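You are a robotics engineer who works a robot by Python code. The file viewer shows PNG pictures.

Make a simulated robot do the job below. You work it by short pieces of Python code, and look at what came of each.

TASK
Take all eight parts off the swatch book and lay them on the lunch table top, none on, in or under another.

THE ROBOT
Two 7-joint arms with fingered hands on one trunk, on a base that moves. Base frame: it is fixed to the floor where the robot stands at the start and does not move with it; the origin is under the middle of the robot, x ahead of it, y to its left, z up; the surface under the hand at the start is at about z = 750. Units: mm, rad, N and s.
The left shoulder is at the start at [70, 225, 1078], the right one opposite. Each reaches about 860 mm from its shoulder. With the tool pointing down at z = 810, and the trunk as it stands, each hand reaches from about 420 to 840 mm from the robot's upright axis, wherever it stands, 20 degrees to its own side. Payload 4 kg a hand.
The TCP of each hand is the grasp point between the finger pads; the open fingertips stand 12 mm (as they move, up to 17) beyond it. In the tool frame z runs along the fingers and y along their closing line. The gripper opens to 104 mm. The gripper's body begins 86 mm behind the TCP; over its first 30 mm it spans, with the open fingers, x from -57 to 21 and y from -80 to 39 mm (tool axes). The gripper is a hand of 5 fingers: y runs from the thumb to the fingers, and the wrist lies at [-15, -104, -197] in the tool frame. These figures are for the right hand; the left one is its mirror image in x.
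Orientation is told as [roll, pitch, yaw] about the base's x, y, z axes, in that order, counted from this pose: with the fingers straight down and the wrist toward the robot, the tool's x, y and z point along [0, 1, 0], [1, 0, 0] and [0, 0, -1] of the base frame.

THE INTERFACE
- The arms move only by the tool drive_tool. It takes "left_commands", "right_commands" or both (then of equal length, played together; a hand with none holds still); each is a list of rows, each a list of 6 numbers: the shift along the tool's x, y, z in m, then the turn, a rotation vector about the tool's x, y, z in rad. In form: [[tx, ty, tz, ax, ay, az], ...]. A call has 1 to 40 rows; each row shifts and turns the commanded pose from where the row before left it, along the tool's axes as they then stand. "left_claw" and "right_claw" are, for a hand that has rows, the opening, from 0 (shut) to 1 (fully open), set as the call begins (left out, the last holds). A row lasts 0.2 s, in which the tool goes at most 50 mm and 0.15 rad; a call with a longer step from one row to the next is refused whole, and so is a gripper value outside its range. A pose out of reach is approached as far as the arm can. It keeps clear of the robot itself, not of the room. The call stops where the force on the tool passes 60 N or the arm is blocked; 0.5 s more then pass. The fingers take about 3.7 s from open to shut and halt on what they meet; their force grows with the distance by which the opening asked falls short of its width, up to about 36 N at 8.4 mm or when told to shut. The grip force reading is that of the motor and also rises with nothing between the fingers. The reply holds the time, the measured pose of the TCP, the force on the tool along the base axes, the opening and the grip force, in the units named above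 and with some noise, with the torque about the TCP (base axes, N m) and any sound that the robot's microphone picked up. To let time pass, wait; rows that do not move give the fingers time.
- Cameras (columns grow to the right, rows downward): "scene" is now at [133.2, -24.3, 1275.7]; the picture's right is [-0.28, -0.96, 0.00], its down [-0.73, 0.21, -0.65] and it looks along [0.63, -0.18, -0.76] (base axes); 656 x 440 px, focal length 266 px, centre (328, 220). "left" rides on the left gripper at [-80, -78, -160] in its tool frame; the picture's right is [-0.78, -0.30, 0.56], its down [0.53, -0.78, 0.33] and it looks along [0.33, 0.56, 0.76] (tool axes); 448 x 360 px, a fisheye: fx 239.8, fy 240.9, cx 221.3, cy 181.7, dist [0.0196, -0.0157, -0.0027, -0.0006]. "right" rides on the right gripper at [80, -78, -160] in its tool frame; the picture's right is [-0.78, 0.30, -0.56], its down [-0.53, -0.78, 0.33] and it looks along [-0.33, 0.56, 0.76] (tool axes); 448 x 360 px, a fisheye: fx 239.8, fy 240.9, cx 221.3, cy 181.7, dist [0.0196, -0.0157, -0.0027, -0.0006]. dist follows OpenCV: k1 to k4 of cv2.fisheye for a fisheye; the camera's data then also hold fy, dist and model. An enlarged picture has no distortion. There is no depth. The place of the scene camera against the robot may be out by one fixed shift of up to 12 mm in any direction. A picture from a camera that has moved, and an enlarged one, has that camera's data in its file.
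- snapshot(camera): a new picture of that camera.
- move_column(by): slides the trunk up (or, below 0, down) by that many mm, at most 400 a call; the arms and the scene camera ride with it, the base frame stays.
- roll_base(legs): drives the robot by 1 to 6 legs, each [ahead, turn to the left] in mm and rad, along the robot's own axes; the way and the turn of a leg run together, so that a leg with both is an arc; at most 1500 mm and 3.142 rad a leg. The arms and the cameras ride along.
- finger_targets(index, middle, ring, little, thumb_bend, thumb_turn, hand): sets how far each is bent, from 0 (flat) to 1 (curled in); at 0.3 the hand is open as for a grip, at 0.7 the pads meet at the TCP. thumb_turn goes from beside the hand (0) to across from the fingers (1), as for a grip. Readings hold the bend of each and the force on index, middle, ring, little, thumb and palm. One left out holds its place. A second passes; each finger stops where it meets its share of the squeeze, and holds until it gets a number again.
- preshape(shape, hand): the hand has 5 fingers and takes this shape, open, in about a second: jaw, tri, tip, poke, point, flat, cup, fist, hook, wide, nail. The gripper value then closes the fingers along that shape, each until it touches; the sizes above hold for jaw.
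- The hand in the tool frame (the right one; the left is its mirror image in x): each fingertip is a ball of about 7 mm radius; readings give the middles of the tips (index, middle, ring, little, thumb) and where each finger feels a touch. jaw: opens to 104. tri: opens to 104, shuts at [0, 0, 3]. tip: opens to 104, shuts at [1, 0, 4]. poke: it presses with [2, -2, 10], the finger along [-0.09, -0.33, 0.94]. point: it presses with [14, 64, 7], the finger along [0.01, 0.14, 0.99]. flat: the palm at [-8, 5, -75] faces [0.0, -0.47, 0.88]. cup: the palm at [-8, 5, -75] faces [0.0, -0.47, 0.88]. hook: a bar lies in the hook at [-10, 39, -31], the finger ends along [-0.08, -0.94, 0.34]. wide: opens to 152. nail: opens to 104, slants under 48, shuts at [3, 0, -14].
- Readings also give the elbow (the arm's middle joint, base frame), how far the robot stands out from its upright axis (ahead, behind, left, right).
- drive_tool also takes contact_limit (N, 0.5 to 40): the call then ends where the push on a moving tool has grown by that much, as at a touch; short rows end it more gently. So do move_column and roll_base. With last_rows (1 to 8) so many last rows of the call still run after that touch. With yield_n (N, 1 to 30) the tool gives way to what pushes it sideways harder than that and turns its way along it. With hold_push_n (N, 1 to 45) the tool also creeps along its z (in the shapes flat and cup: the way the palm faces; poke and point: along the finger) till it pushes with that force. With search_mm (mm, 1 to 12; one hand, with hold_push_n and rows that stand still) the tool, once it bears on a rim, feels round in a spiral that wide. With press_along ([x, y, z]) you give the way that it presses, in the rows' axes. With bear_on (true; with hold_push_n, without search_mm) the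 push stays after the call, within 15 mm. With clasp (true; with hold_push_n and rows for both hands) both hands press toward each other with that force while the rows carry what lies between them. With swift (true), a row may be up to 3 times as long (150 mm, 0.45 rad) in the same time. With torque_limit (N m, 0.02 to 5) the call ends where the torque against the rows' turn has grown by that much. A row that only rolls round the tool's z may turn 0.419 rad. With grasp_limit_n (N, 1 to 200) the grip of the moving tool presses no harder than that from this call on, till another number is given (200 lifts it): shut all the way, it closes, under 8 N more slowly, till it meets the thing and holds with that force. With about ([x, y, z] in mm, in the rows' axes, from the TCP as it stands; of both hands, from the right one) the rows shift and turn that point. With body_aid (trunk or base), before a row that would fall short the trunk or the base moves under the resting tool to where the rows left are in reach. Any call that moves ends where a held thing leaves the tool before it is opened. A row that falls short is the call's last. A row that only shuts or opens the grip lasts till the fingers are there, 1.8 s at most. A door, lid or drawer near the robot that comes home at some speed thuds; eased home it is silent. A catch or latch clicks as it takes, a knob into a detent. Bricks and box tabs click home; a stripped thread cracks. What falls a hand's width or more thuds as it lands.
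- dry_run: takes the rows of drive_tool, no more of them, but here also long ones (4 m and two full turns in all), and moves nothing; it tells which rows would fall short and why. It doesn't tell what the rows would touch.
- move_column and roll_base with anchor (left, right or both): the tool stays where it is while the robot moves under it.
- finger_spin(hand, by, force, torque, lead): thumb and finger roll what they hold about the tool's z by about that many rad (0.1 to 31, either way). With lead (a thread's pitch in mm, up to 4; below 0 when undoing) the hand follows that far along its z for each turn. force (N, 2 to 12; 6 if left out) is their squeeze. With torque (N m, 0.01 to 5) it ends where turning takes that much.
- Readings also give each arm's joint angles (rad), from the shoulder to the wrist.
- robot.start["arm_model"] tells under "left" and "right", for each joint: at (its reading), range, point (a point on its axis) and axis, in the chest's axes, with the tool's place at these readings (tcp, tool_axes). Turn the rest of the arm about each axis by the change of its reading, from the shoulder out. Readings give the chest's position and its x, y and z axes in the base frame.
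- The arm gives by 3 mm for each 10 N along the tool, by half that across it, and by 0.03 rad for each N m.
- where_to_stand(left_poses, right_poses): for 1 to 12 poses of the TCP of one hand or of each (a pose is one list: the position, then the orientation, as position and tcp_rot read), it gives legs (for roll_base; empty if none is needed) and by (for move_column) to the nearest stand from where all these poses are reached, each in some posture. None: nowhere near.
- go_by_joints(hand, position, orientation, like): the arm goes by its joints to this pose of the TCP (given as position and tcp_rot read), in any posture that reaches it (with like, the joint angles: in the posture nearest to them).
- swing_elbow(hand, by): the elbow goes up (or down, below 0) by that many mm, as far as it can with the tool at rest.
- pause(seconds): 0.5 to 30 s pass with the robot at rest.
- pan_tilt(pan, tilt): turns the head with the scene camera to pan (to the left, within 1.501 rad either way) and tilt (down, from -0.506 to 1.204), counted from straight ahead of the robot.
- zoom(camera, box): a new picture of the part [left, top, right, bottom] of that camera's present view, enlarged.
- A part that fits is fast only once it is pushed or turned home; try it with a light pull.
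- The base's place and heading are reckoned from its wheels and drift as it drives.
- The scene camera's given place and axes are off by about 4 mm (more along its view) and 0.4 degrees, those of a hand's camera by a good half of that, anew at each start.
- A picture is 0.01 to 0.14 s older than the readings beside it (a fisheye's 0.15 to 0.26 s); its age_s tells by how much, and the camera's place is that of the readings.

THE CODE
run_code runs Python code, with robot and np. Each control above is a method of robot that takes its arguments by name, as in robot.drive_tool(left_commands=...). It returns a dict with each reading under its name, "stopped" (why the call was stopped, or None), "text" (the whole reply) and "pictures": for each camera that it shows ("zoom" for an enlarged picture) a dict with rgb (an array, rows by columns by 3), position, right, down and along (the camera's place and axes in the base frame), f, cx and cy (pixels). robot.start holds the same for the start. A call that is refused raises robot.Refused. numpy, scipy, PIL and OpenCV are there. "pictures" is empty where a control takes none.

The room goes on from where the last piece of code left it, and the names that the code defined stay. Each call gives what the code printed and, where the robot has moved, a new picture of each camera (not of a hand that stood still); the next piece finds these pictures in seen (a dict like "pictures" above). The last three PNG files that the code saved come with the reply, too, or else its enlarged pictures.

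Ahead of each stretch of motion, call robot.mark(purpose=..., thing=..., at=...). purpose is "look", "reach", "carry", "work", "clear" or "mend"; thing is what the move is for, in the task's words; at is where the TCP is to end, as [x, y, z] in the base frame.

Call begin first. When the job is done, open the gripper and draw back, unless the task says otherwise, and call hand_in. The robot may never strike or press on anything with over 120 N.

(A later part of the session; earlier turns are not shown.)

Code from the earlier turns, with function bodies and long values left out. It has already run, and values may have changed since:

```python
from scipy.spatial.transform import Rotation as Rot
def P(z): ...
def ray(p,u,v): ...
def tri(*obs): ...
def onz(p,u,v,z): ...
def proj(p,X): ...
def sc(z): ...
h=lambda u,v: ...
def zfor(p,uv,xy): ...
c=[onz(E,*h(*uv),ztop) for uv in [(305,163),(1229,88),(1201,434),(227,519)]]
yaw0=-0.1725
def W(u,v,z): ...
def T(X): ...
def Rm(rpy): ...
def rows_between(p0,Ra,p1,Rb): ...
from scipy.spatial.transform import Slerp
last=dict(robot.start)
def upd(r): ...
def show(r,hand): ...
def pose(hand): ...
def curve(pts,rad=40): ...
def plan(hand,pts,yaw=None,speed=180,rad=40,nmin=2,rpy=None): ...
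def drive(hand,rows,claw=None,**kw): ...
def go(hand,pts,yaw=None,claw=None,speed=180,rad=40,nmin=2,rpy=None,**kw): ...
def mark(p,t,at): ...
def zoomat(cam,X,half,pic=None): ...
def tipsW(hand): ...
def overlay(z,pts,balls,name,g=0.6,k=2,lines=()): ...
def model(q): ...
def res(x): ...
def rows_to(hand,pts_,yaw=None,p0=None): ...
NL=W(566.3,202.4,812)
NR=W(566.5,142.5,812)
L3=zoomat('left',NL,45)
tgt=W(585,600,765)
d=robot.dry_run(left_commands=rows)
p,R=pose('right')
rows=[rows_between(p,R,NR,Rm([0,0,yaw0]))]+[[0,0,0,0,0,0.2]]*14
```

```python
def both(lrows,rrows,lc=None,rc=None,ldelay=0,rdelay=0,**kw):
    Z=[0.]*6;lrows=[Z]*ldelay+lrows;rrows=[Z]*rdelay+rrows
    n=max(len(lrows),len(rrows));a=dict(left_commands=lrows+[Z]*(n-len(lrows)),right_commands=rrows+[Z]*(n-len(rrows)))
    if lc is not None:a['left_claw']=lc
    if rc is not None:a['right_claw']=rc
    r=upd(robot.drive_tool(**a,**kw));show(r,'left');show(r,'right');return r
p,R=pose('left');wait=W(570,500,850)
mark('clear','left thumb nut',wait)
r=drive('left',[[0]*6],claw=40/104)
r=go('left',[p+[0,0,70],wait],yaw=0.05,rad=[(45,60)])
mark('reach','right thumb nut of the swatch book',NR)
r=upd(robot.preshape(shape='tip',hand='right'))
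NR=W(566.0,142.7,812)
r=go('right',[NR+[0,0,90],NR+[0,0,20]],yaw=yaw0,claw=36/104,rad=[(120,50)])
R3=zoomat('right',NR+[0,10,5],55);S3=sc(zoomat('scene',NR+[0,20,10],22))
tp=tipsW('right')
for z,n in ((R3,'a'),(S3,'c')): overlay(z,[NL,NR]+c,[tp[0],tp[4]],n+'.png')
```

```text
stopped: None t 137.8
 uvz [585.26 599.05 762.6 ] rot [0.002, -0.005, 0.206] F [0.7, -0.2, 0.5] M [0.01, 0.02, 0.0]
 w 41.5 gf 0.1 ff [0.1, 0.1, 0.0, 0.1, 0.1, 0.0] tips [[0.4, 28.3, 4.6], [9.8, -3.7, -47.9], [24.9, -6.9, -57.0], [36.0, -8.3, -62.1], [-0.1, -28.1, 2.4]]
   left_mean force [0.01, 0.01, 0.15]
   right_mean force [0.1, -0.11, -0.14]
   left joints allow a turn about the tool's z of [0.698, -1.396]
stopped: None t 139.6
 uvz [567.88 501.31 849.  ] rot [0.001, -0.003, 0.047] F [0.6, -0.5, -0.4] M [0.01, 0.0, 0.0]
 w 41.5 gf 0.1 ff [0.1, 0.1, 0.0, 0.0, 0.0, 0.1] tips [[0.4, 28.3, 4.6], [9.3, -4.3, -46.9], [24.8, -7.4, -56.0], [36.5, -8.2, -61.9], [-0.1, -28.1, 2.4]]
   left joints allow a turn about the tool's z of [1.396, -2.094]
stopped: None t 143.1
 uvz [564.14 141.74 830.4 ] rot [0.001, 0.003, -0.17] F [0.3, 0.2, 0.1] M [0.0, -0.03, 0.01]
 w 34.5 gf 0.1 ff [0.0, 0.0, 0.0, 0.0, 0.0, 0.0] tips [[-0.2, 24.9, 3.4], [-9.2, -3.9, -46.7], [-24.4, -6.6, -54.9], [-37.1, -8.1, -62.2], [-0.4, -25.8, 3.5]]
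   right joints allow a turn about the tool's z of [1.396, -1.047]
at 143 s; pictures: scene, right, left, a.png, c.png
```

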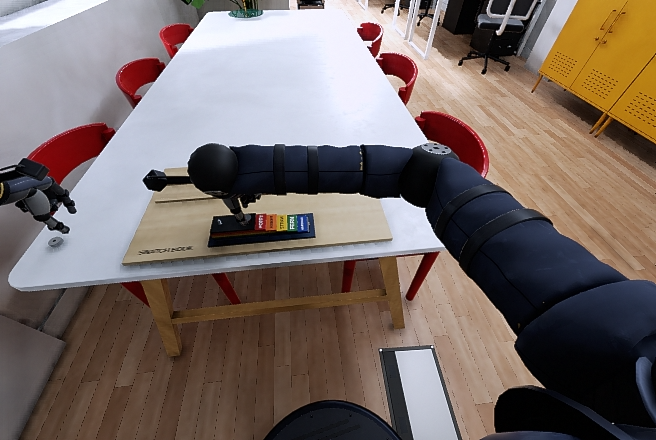

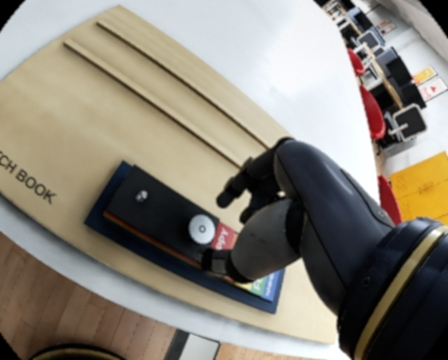

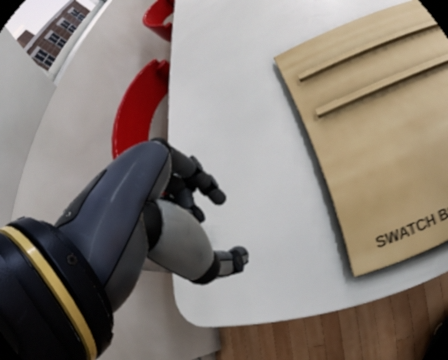

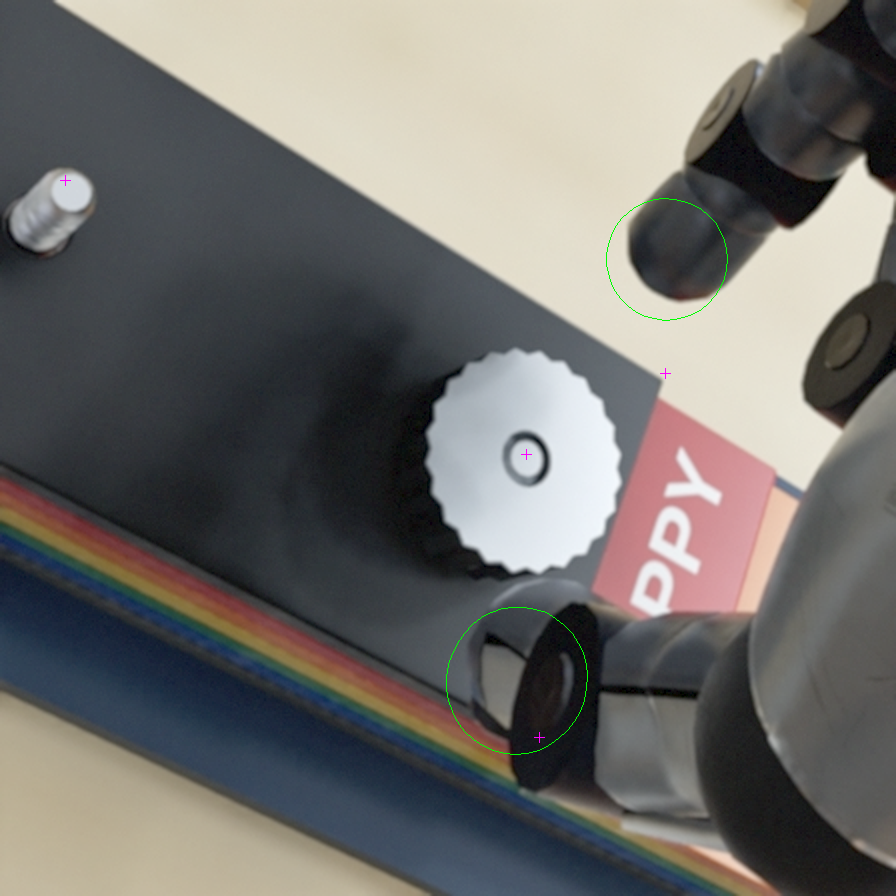

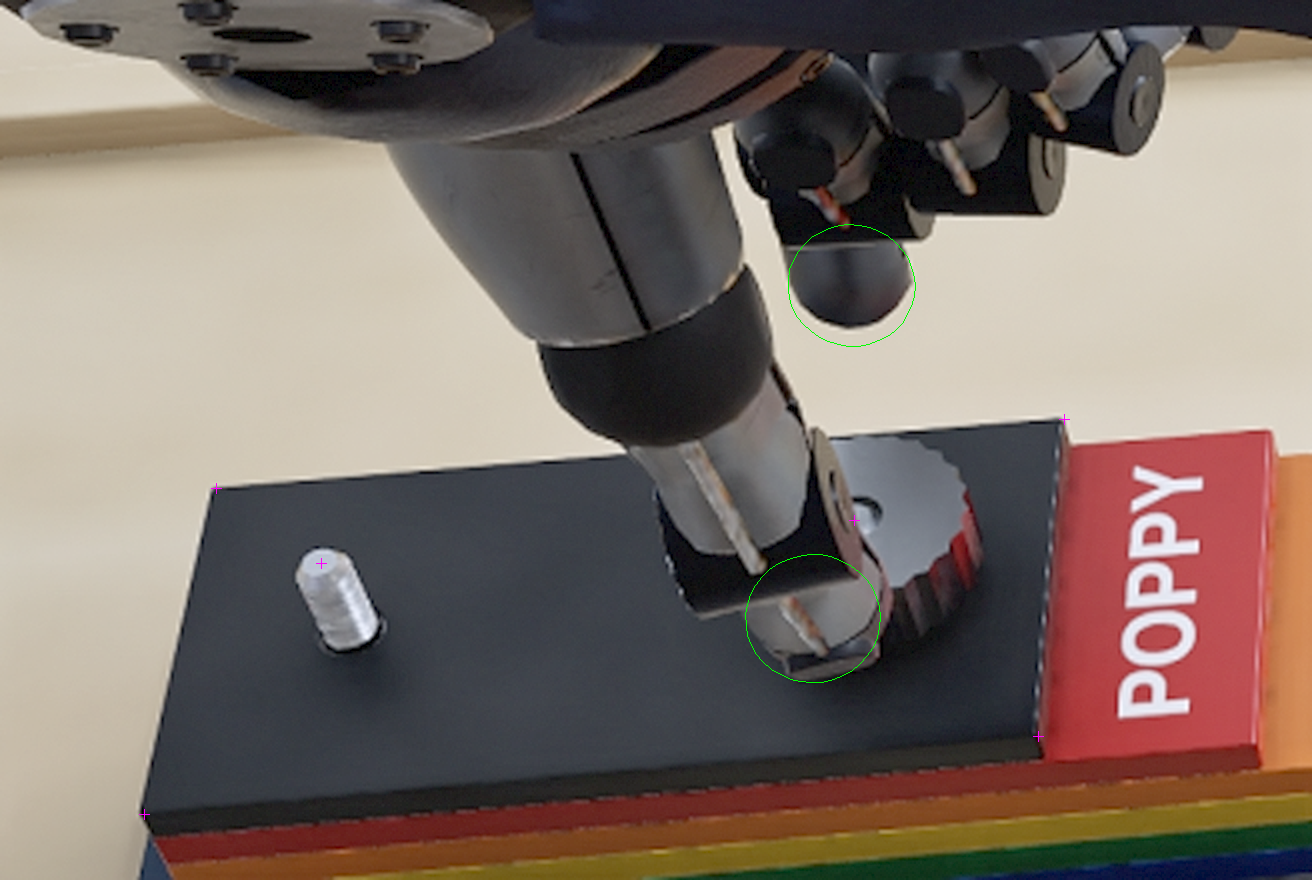

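```python
def camtcp(hand,pic=None):
    pic=pic or robot.snapshot(camera=hand)['pictures'][hand]
    return T(pic['position']-pose(hand)[1]@[80 if hand=='right' else -80,-78,-160])
print(camtcp('right'))
mark('reach','right thumb nut of the swatch book',NR-[0,0,2])
r=drive('right',[[0,0,d/1000,0,0,0] for d in [4,5,5,3,2]+[1]*8],contact_limit=2)
print(camtcp('right'))
R4=zoomat('right',NR+[0,10,5],55);S4=sc(zoomat('scene',NR+[0,20,10],22))
tp=tipsW('right')
for z,n in ((R4,'a'),(S4,'c')): overlay(z,[NL,NR]+c,[tp[0],tp[4]],n+'.png')
```

```text
[566.19 140.46 831.19]
stopped: stopped in row 10 (right hand): the force on the tool changed by as much as was asked; the commanded pose now lies on the row's line, as far along as the tool got t 145.6
 uvz [564.85 141.76 810.8 ] rot [0.001, 0.003, -0.17] F [0.0, 0.2, 0.6] M [-0.01, -0.05, 0.02]
 w 35.5 gf 0.1 ff [0.6, 0.0, 0.1, 0.0, 0.3, 0.1] tips [[-0.2, 24.9, 3.4], [-9.2, -3.9, -46.7], [-24.4, -6.6, -54.9], [-37.1, -8.1, -62.2], [-0.4, -25.8, 3.5]]
   right_touch [[0.7, 24.7, 11.1], None, None, None, None]
   right joints allow a turn about the tool's z of [1.396, -1.047]
   stopped in row 10 (right hand) the force on the tool changed by as much as was asked; the commanded pose now lies on the row's line, as far along as the tool got
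[566.73 142.59 809.99]
at 146 s; pictures: scene, right, a.png, c.png
```

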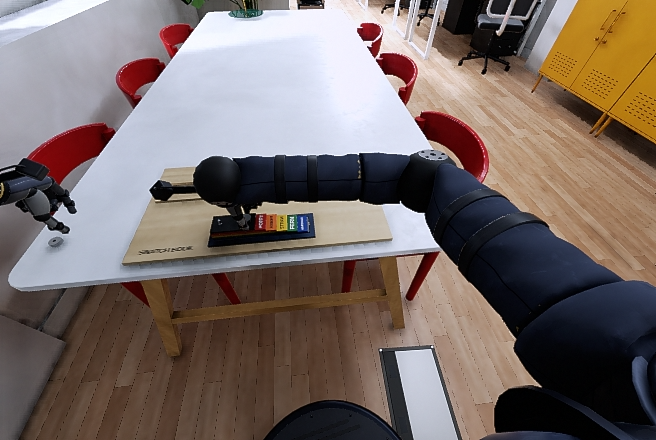

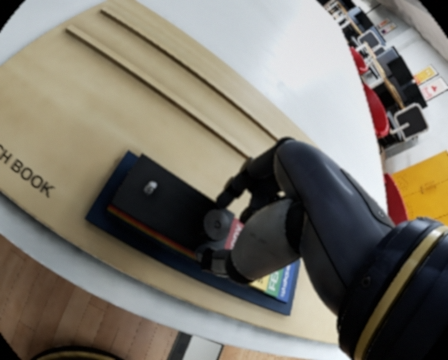

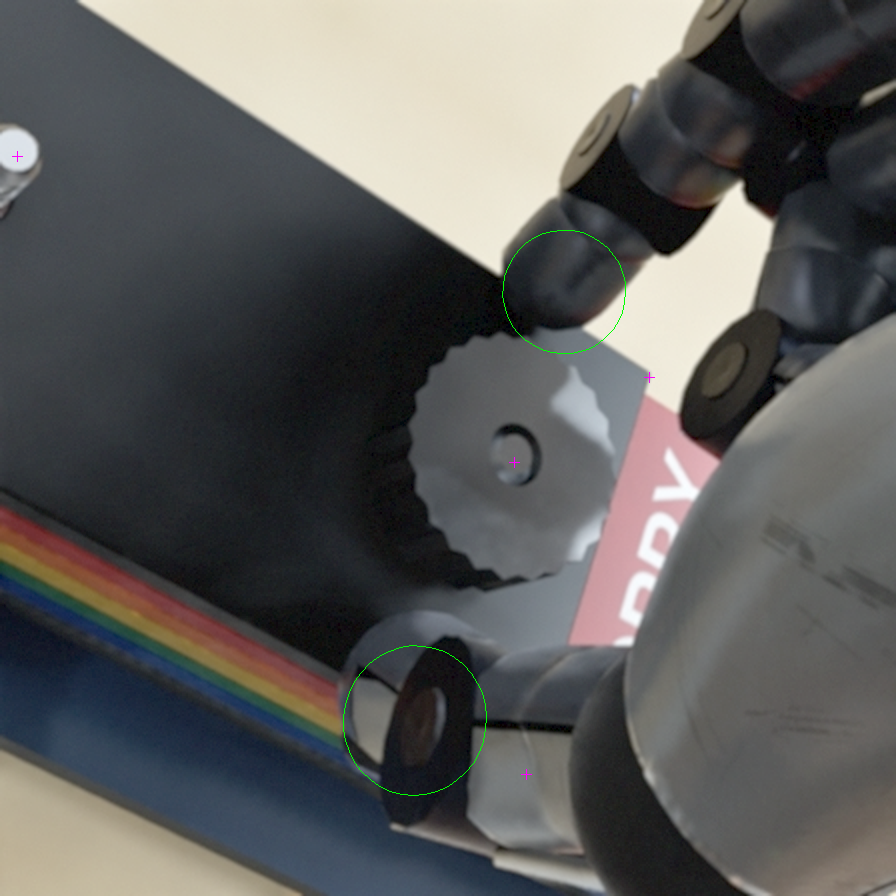

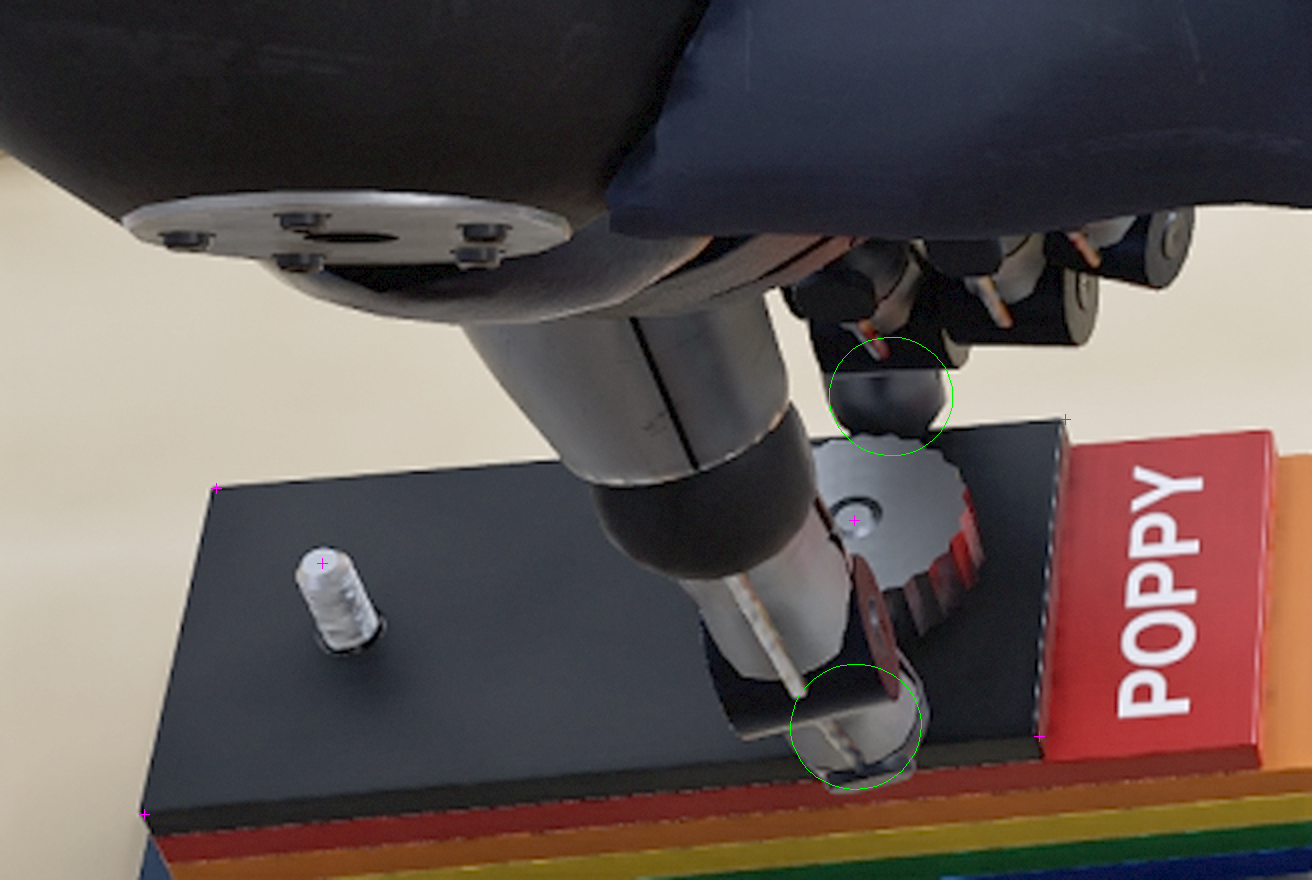

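```python
mark('work','right thumb nut of the swatch book',NR+[0,0,10])
r=drive('right',[[0,0,-0.0008,0,0,0]])
r=upd(robot.finger_spin(hand='right',by=-31,lead=-1.0));show(r,'right')
print(last['right_joint angles'],last['right_elbow'])
R5=zoomat('right',NR,45);S5=sc(zoomat('scene',NR+[0,20,10],22))
tp=tipsW('right')
for z,n in ((R5,'a'),(S5,'c')): overlay(z,[NL,NR]+c,[tp[0],tp[4]],n+'.png')
```

```text
stopped: None t 146.2
 uvz [565.08 142.2  811.3 ] rot [0.001, 0.003, -0.17] F [0.0, 0.2, -0.9] M [-0.02, 0.0, 0.03]
 w 35.3 gf 0.1 ff [0.0, 0.0, 0.1, 0.0, 0.1, 0.0] tips [[-0.2, 24.9, 3.4], [-9.2, -3.9, -46.7], [-24.4, -6.6, -54.9], [-37.1, -8.1, -62.2], [-0.4, -25.8, 3.5]]
   right joints allow a turn about the tool's z of [1.396, -1.047]
stopped: None t 211.2
 uvz [565.66 142.91 813.6 ] rot [-0.023, -0.003, 0.535] F [-0.9, 0.1, 0.5] M [0.0, -0.04, 0.01]
 w 34.3 gf 0.1 ff [0.0, 0.0, 0.0, 0.0, 0.1, 0.0] tips [[-0.2, 24.9, 3.4], [-9.4, -3.9, -48.2], [-24.9, -7.5, -57.8], [-36.0, -8.0, -63.0], [-0.5, -25.6, 2.9]]
   left_mean force [-0.17, -0.23, -0.05]
   right_mean force [0.11, 0.0, -0.2]
   fingers rolled -8.029
   strokes 8
[1.543, 0.309, -1.724, 1.587, -2.135, 0.983, -2.197] [389.6, -309.3, 1062.5]
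at 211 s; pictures: scene, right, a.png, c.png
```

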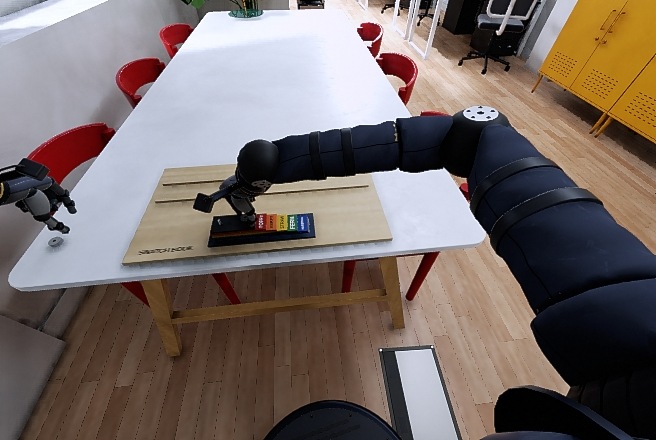

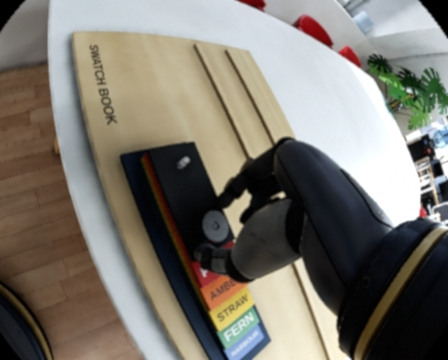

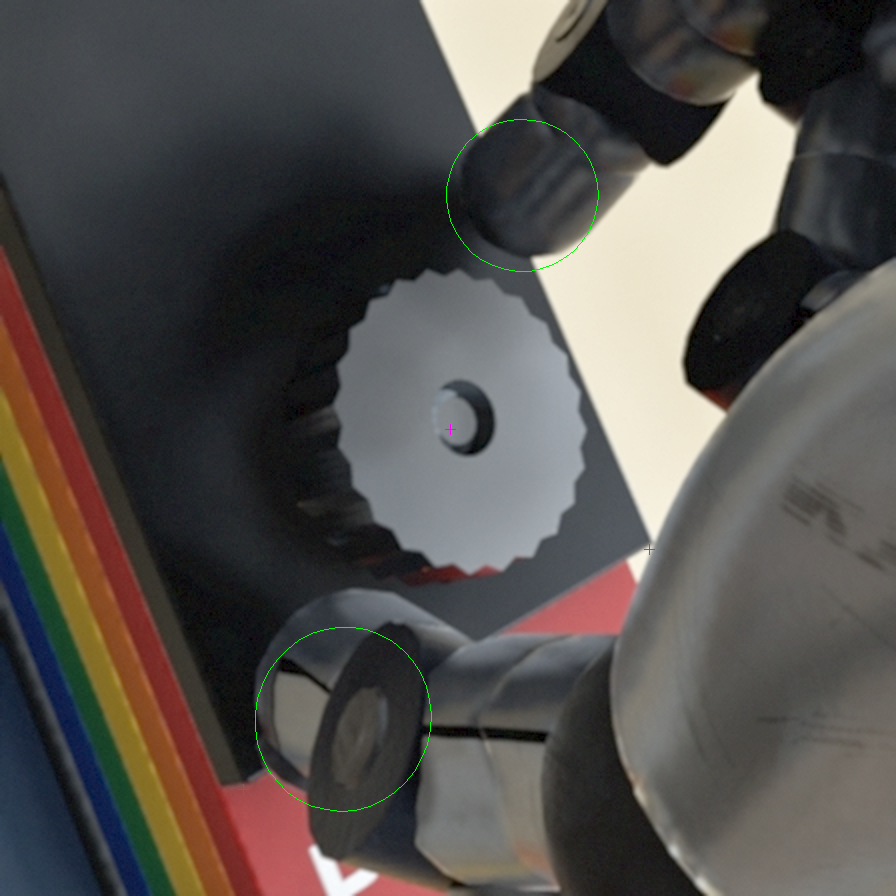

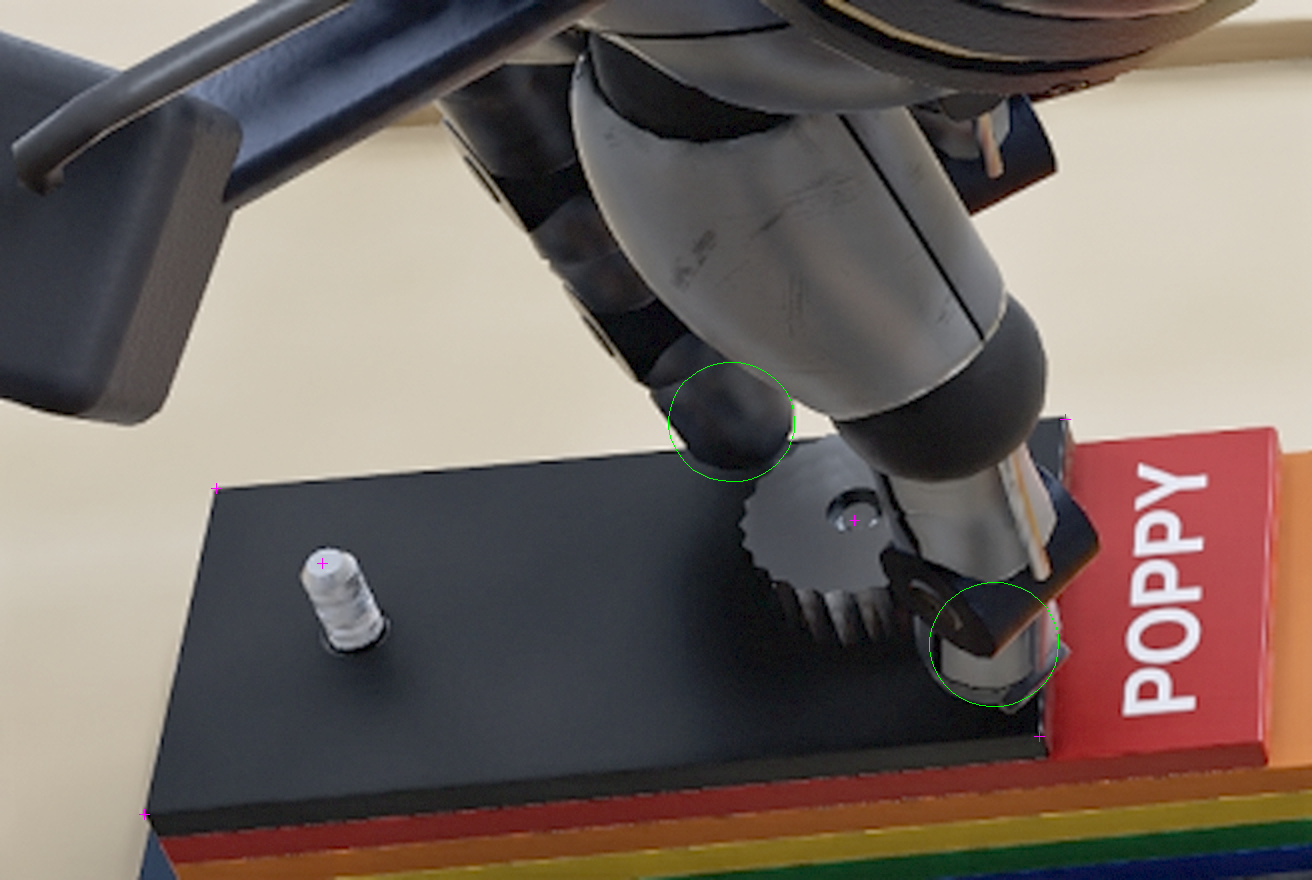

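```python
print(r['text'][-700:])
p,R=pose('right')
for y0 in (-1.2,-1.4,-1.6,-1.8):
    rows=[rows_between(p,R,p,Rm([0,0,y0]))]+[[0,0,0,0,0,-0.1]]*27
    print(y0,robot.dry_run(right_commands=rows)['text'].split('\n')[0])
```

```text
grip_width: 34.3
right_finger_force: 0.1
right_shape: tip
right_bend: [0.56, 0.94, 0.96, 0.97, 0.58, 1.0]
right_finger forces: [0.0, 0.0, 0.0, 0.0, 0.1, 0.0]
right_fingertips: [[-0.2, 24.9, 3.4], [-9.4, -3.9, -48.2], [-24.9, -7.5, -57.8], [-36.0, -8.0, -63.0], [-0.5, -25.6, 2.9]]
right_joint angles: [1.543, 0.309, -1.724, 1.587, -2.135, 0.983, -2.197]
right_elbow: [389.6, -309.3, 1062.5]
trunk travel left (down, up): [-569.0, 371.0]
robot x, y, heading: [-0.9, -3.8, -0.004]
stands out: [698.0, 270.0, 570.0, 372.0]
chest position: [-0.4, -0.1, 1074.3]
chest axes: [[1.0, 0.0, -0.0002], [0.0, 1.0, -0.0002], [0.0002, 0.0002, 1.0]]
head pan, tilt: [-0.286, 0.859]
fingers rolled: -8.029
strokes: 8
-1.2 right hand would fall short: row 24, 25, 26, 27, 28 (row 24: joint 7 at its end (1 is at the shoulder); short by 1.0 mm and 0.07 rad; another posture of the arm reaches the last pose; with body_aid the robot looks for a place from which the rows are in reach)
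-1.4 right hand would fall short: row 26, 27, 28 (row 26: joint 7 at its end (1 is at the shoulder); short by 0.0 mm and 0.07 rad; another posture of the arm reaches the last pose; with body_aid the robot looks for a place from which the rows are in reach)
-1.6 right hand would fall short: row 28 (row 28: joint 7 at its end (1 is at the shoulder); short by 1.0 mm and 0.07 rad; another posture of the arm reaches the last pose; with body_aid the robot looks for a place from which the rows are in reach)
-1.8 right hand would fall short: row 1, 2 (row 1: the arm would meet the robot's body; short by 0.0 mm and 0.192 rad; another posture of the arm reaches the last pose; with body_aid the robot looks for a place from which the rows are in reach)
at 211 s; pictures: scene
```

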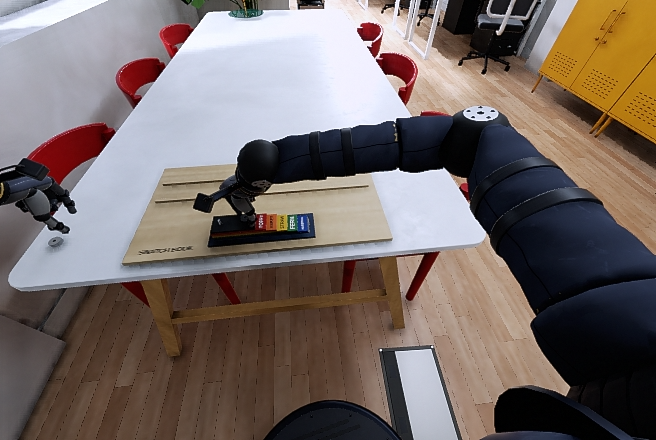

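```python
p,R=pose('right');Q=Rm([0,0,-1.3]);n=12
sl=Slerp([0,1],Rot.from_matrix([R,Q]));t=np.arange(1,n+1)/n;f=3*t**2-2*t**3
q1=W(565.7,142.4,813.0);rows=[];pp,RR=p,R
for fi in f:
    q=p+(q1-p)*fi;QQ=sl(min(fi,1)).as_matrix();rows.append([float(x) for x in rows_between(pp,RR,q,QQ)]);pp,RR=q,QQ
print(np.abs(np.array(rows)).max(0))
rows=plan('right',[q1],yaw=-1.3);print(len(rows))
mark('work','right thumb nut of the swatch book',NR+[0,0,10])
r=drive('right',rows);print(camtcp('right'))
e=T(r['right_position'])-[565.7,142.4,813]
if r['stopped'] is None and np.abs(e).max()<2.5 and np.abs(r['right_tcp_rot'][:2]).max()<0.03:
    r=upd(robot.finger_spin(hand='right',by=-25,lead=-1.0));show(r,'right')
print(last['right_joint angles'],last['right_elbow'])
R5=zoomat('right',NR,45);S5=sc(zoomat('scene',NR+[0,20,10],22))
tp=tipsW('right')
for z,n in ((R5,'a'),(S5,'c')): overlay(z,[NL,NR]+c,[tp[0],tp[4]],n+'.png')
```

```text
[0.   0.   0.   0.   0.   0.23]
23
stopped: None t 216.2
 uvz [564.94 142.38 814.3 ] rot [0.004, -0.007, -1.298] F [-0.2, -1.1, -0.7] M [0.01, -0.03, -0.01]
 w 34.3 gf 0.0 ff [0.0, 0.1, 0.0, 0.0, 0.0, 0.0] tips [[-0.2, 24.9, 3.4], [-8.9, -3.8, -47.2], [-25.1, -7.0, -55.0], [-36.2, -7.8, -61.6], [-0.5, -25.6, 2.9]]
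   right joints allow a turn about the tool's z of [0.175, -2.269]
[566.76 144.15 813.63]
stopped: None t 277.8
 uvz [564.88 142.78 815.8 ] rot [-0.013, -0.003, 0.614] F [-0.1, 0.6, -0.4] M [-0.02, 0.02, -0.01]
 w 28.9 gf 0.0 ff [0.0, 0.0, 0.1, 0.1, 0.1, 0.0] tips [[-0.2, 22.3, 4.5], [-8.5, -3.1, -51.7], [-25.4, -6.1, -59.4], [-37.1, -7.7, -63.8], [1.4, -22.2, 3.4]]
   left_mean force [0.13, 0.05, 0.11]
   right_mean force [0.1, 0.48, -0.32]
   fingers rolled -8.203
   strokes 8
[1.607, 0.312, -1.81, 1.578, -2.04, 0.867, -2.267] [389.2, -307.8, 1083.4]
at 278 s; pictures: scene, right, a.png, c.png
```

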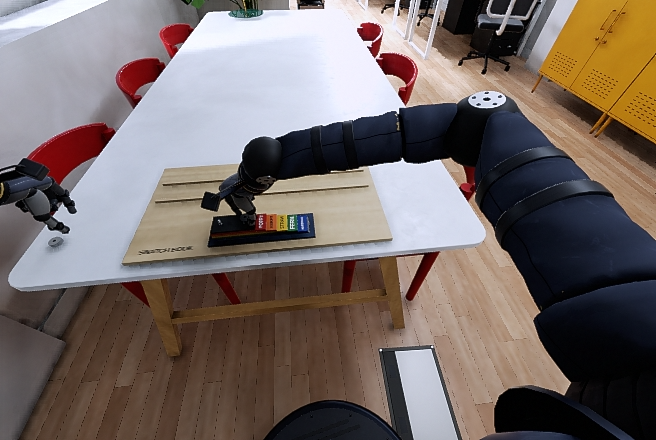

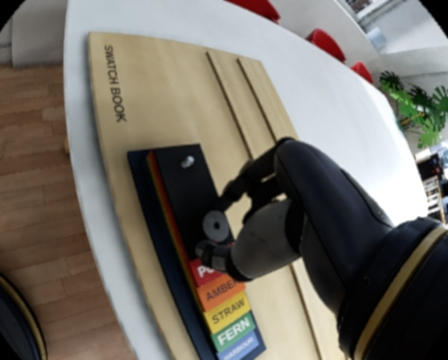

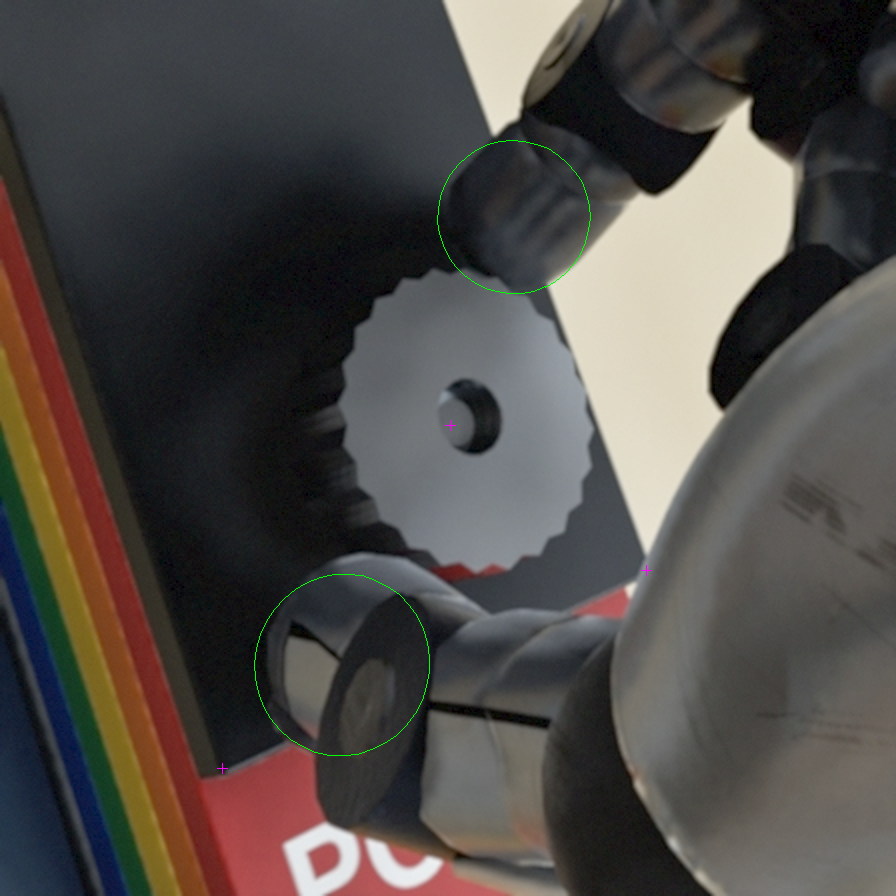

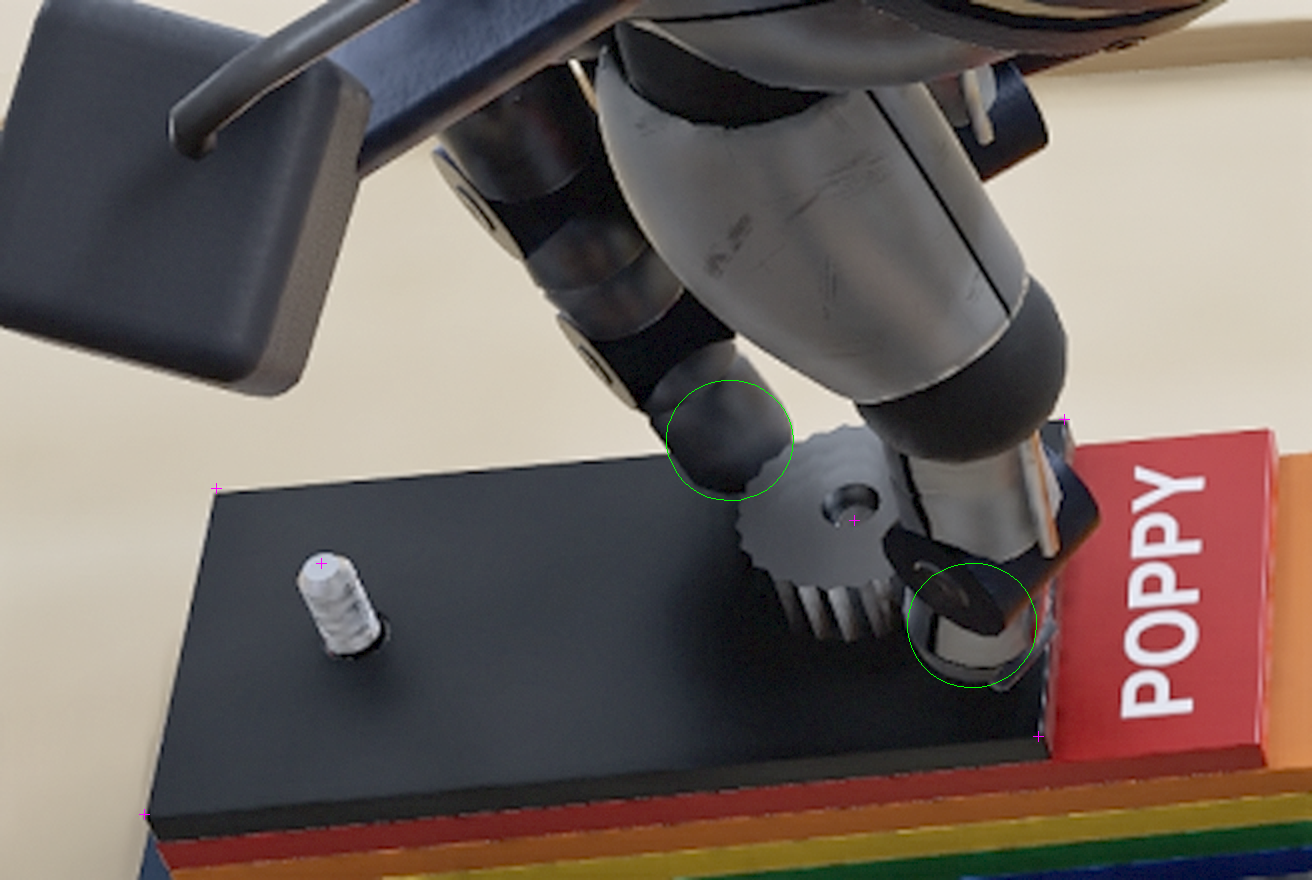

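```python
mark('work','right thumb nut of the swatch book',NR+[0,0,10])
r=upd(robot.finger_spin(hand='right',by=-20,lead=-1.0));show(r,'right')
print(last['right_joint angles'],last['right_elbow'])
R5=zoomat('right',NR,45);S5=sc(zoomat('scene',NR+[0,20,10],22))
tp=tipsW('right')
for z,n in ((R5,'a'),(S5,'c')): overlay(z,[NL,NR]+c,[tp[0],tp[4]],n+'.png')
```

```text
stopped: None t 343.2
 uvz [564.87 141.05 816.3 ] rot [-0.018, 0.009, 0.608] F [-0.1, -0.1, 0.6] M [0.01, 0.0, 0.03]
 w 31.4 gf 0.0 ff [0.0, 0.1, 0.0, 0.0, 0.1, 0.0] tips [[0.4, 22.9, 4.0], [-8.1, -4.3, -47.1], [-24.1, -5.8, -58.3], [-36.7, -8.5, -63.7], [0.1, -23.3, 3.1]]
   left_mean force [0.14, -0.02, 0.11]
   right_mean force [-0.3, -0.29, -0.3]
   fingers rolled -7.33
   strokes 7
[1.637, 0.304, -1.841, 1.573, -2.012, 0.86, -2.26] [388.8, -306.2, 1091.2]
at 343 s; pictures: scene, a.png, c.png
```

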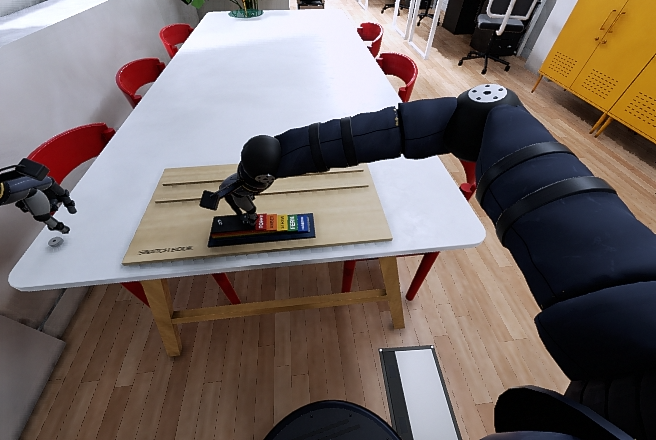

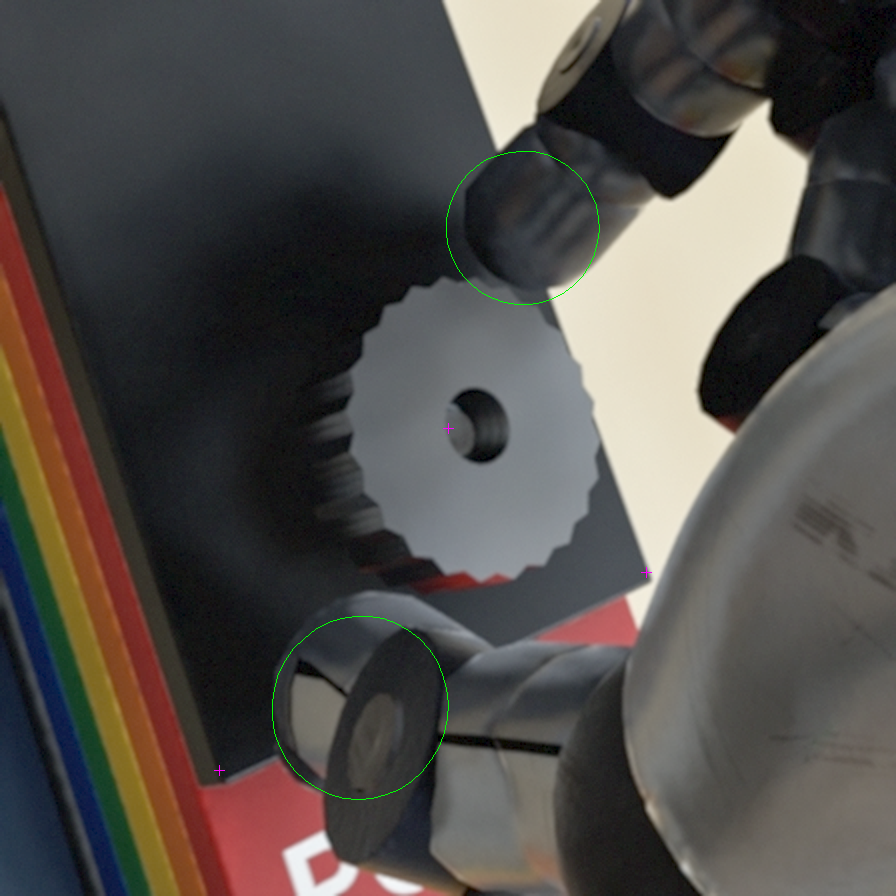

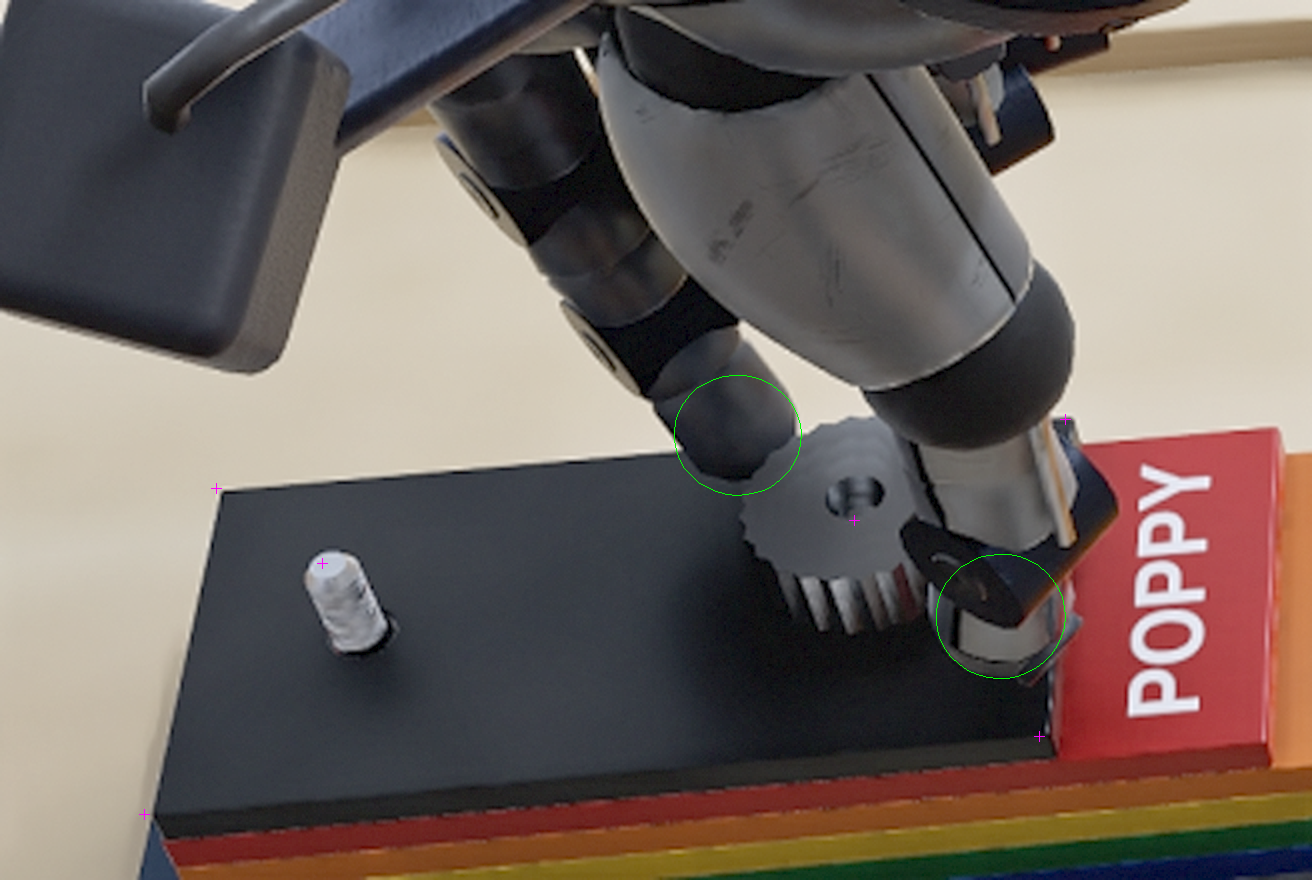

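```python
r=upd(robot.finger_spin(hand='right',by=-12,lead=-1.0));show(r,'right')
print(last['right_joint angles'],last['right_elbow'])
R5=zoomat('right',NR,45);S5=sc(zoomat('scene',NR+[0,20,10],22))
tp=tipsW('right')
for z,n in ((R5,'a'),(S5,'c')): overlay(z,[NL,NR]+c,[tp[0],tp[4]],n+'.png')
```

```text
stopped: it has come off its thread and is still held t 369.7
 uvz [566.48 141.74 820.2 ] rot [-0.026, 0.005, 0.615] F [-0.7, 0.2, -0.5] M [-0.01, 0.0, -0.03]
 w 23.3 gf 8.7 ff [7.3, 0.0, 0.0, 0.0, 7.2, 0.0] tips [[1.4, 17.7, 3.9], [-8.5, -2.2, -59.0], [-25.0, -3.8, -66.0], [-36.4, -6.2, -69.8], [-0.3, -19.1, 2.2]]
   right_touch [[1.4, 11.4, 4.6], None, None, None, [0.0, -13.7, 2.3]]
   fingers rolled -3.142
   strokes 3
[1.648, 0.304, -1.843, 1.578, -2.009, 0.862, -2.262] [387.5, -304.6, 1095.1]
at 370 s; pictures: scene, right, a.png, c.png
```

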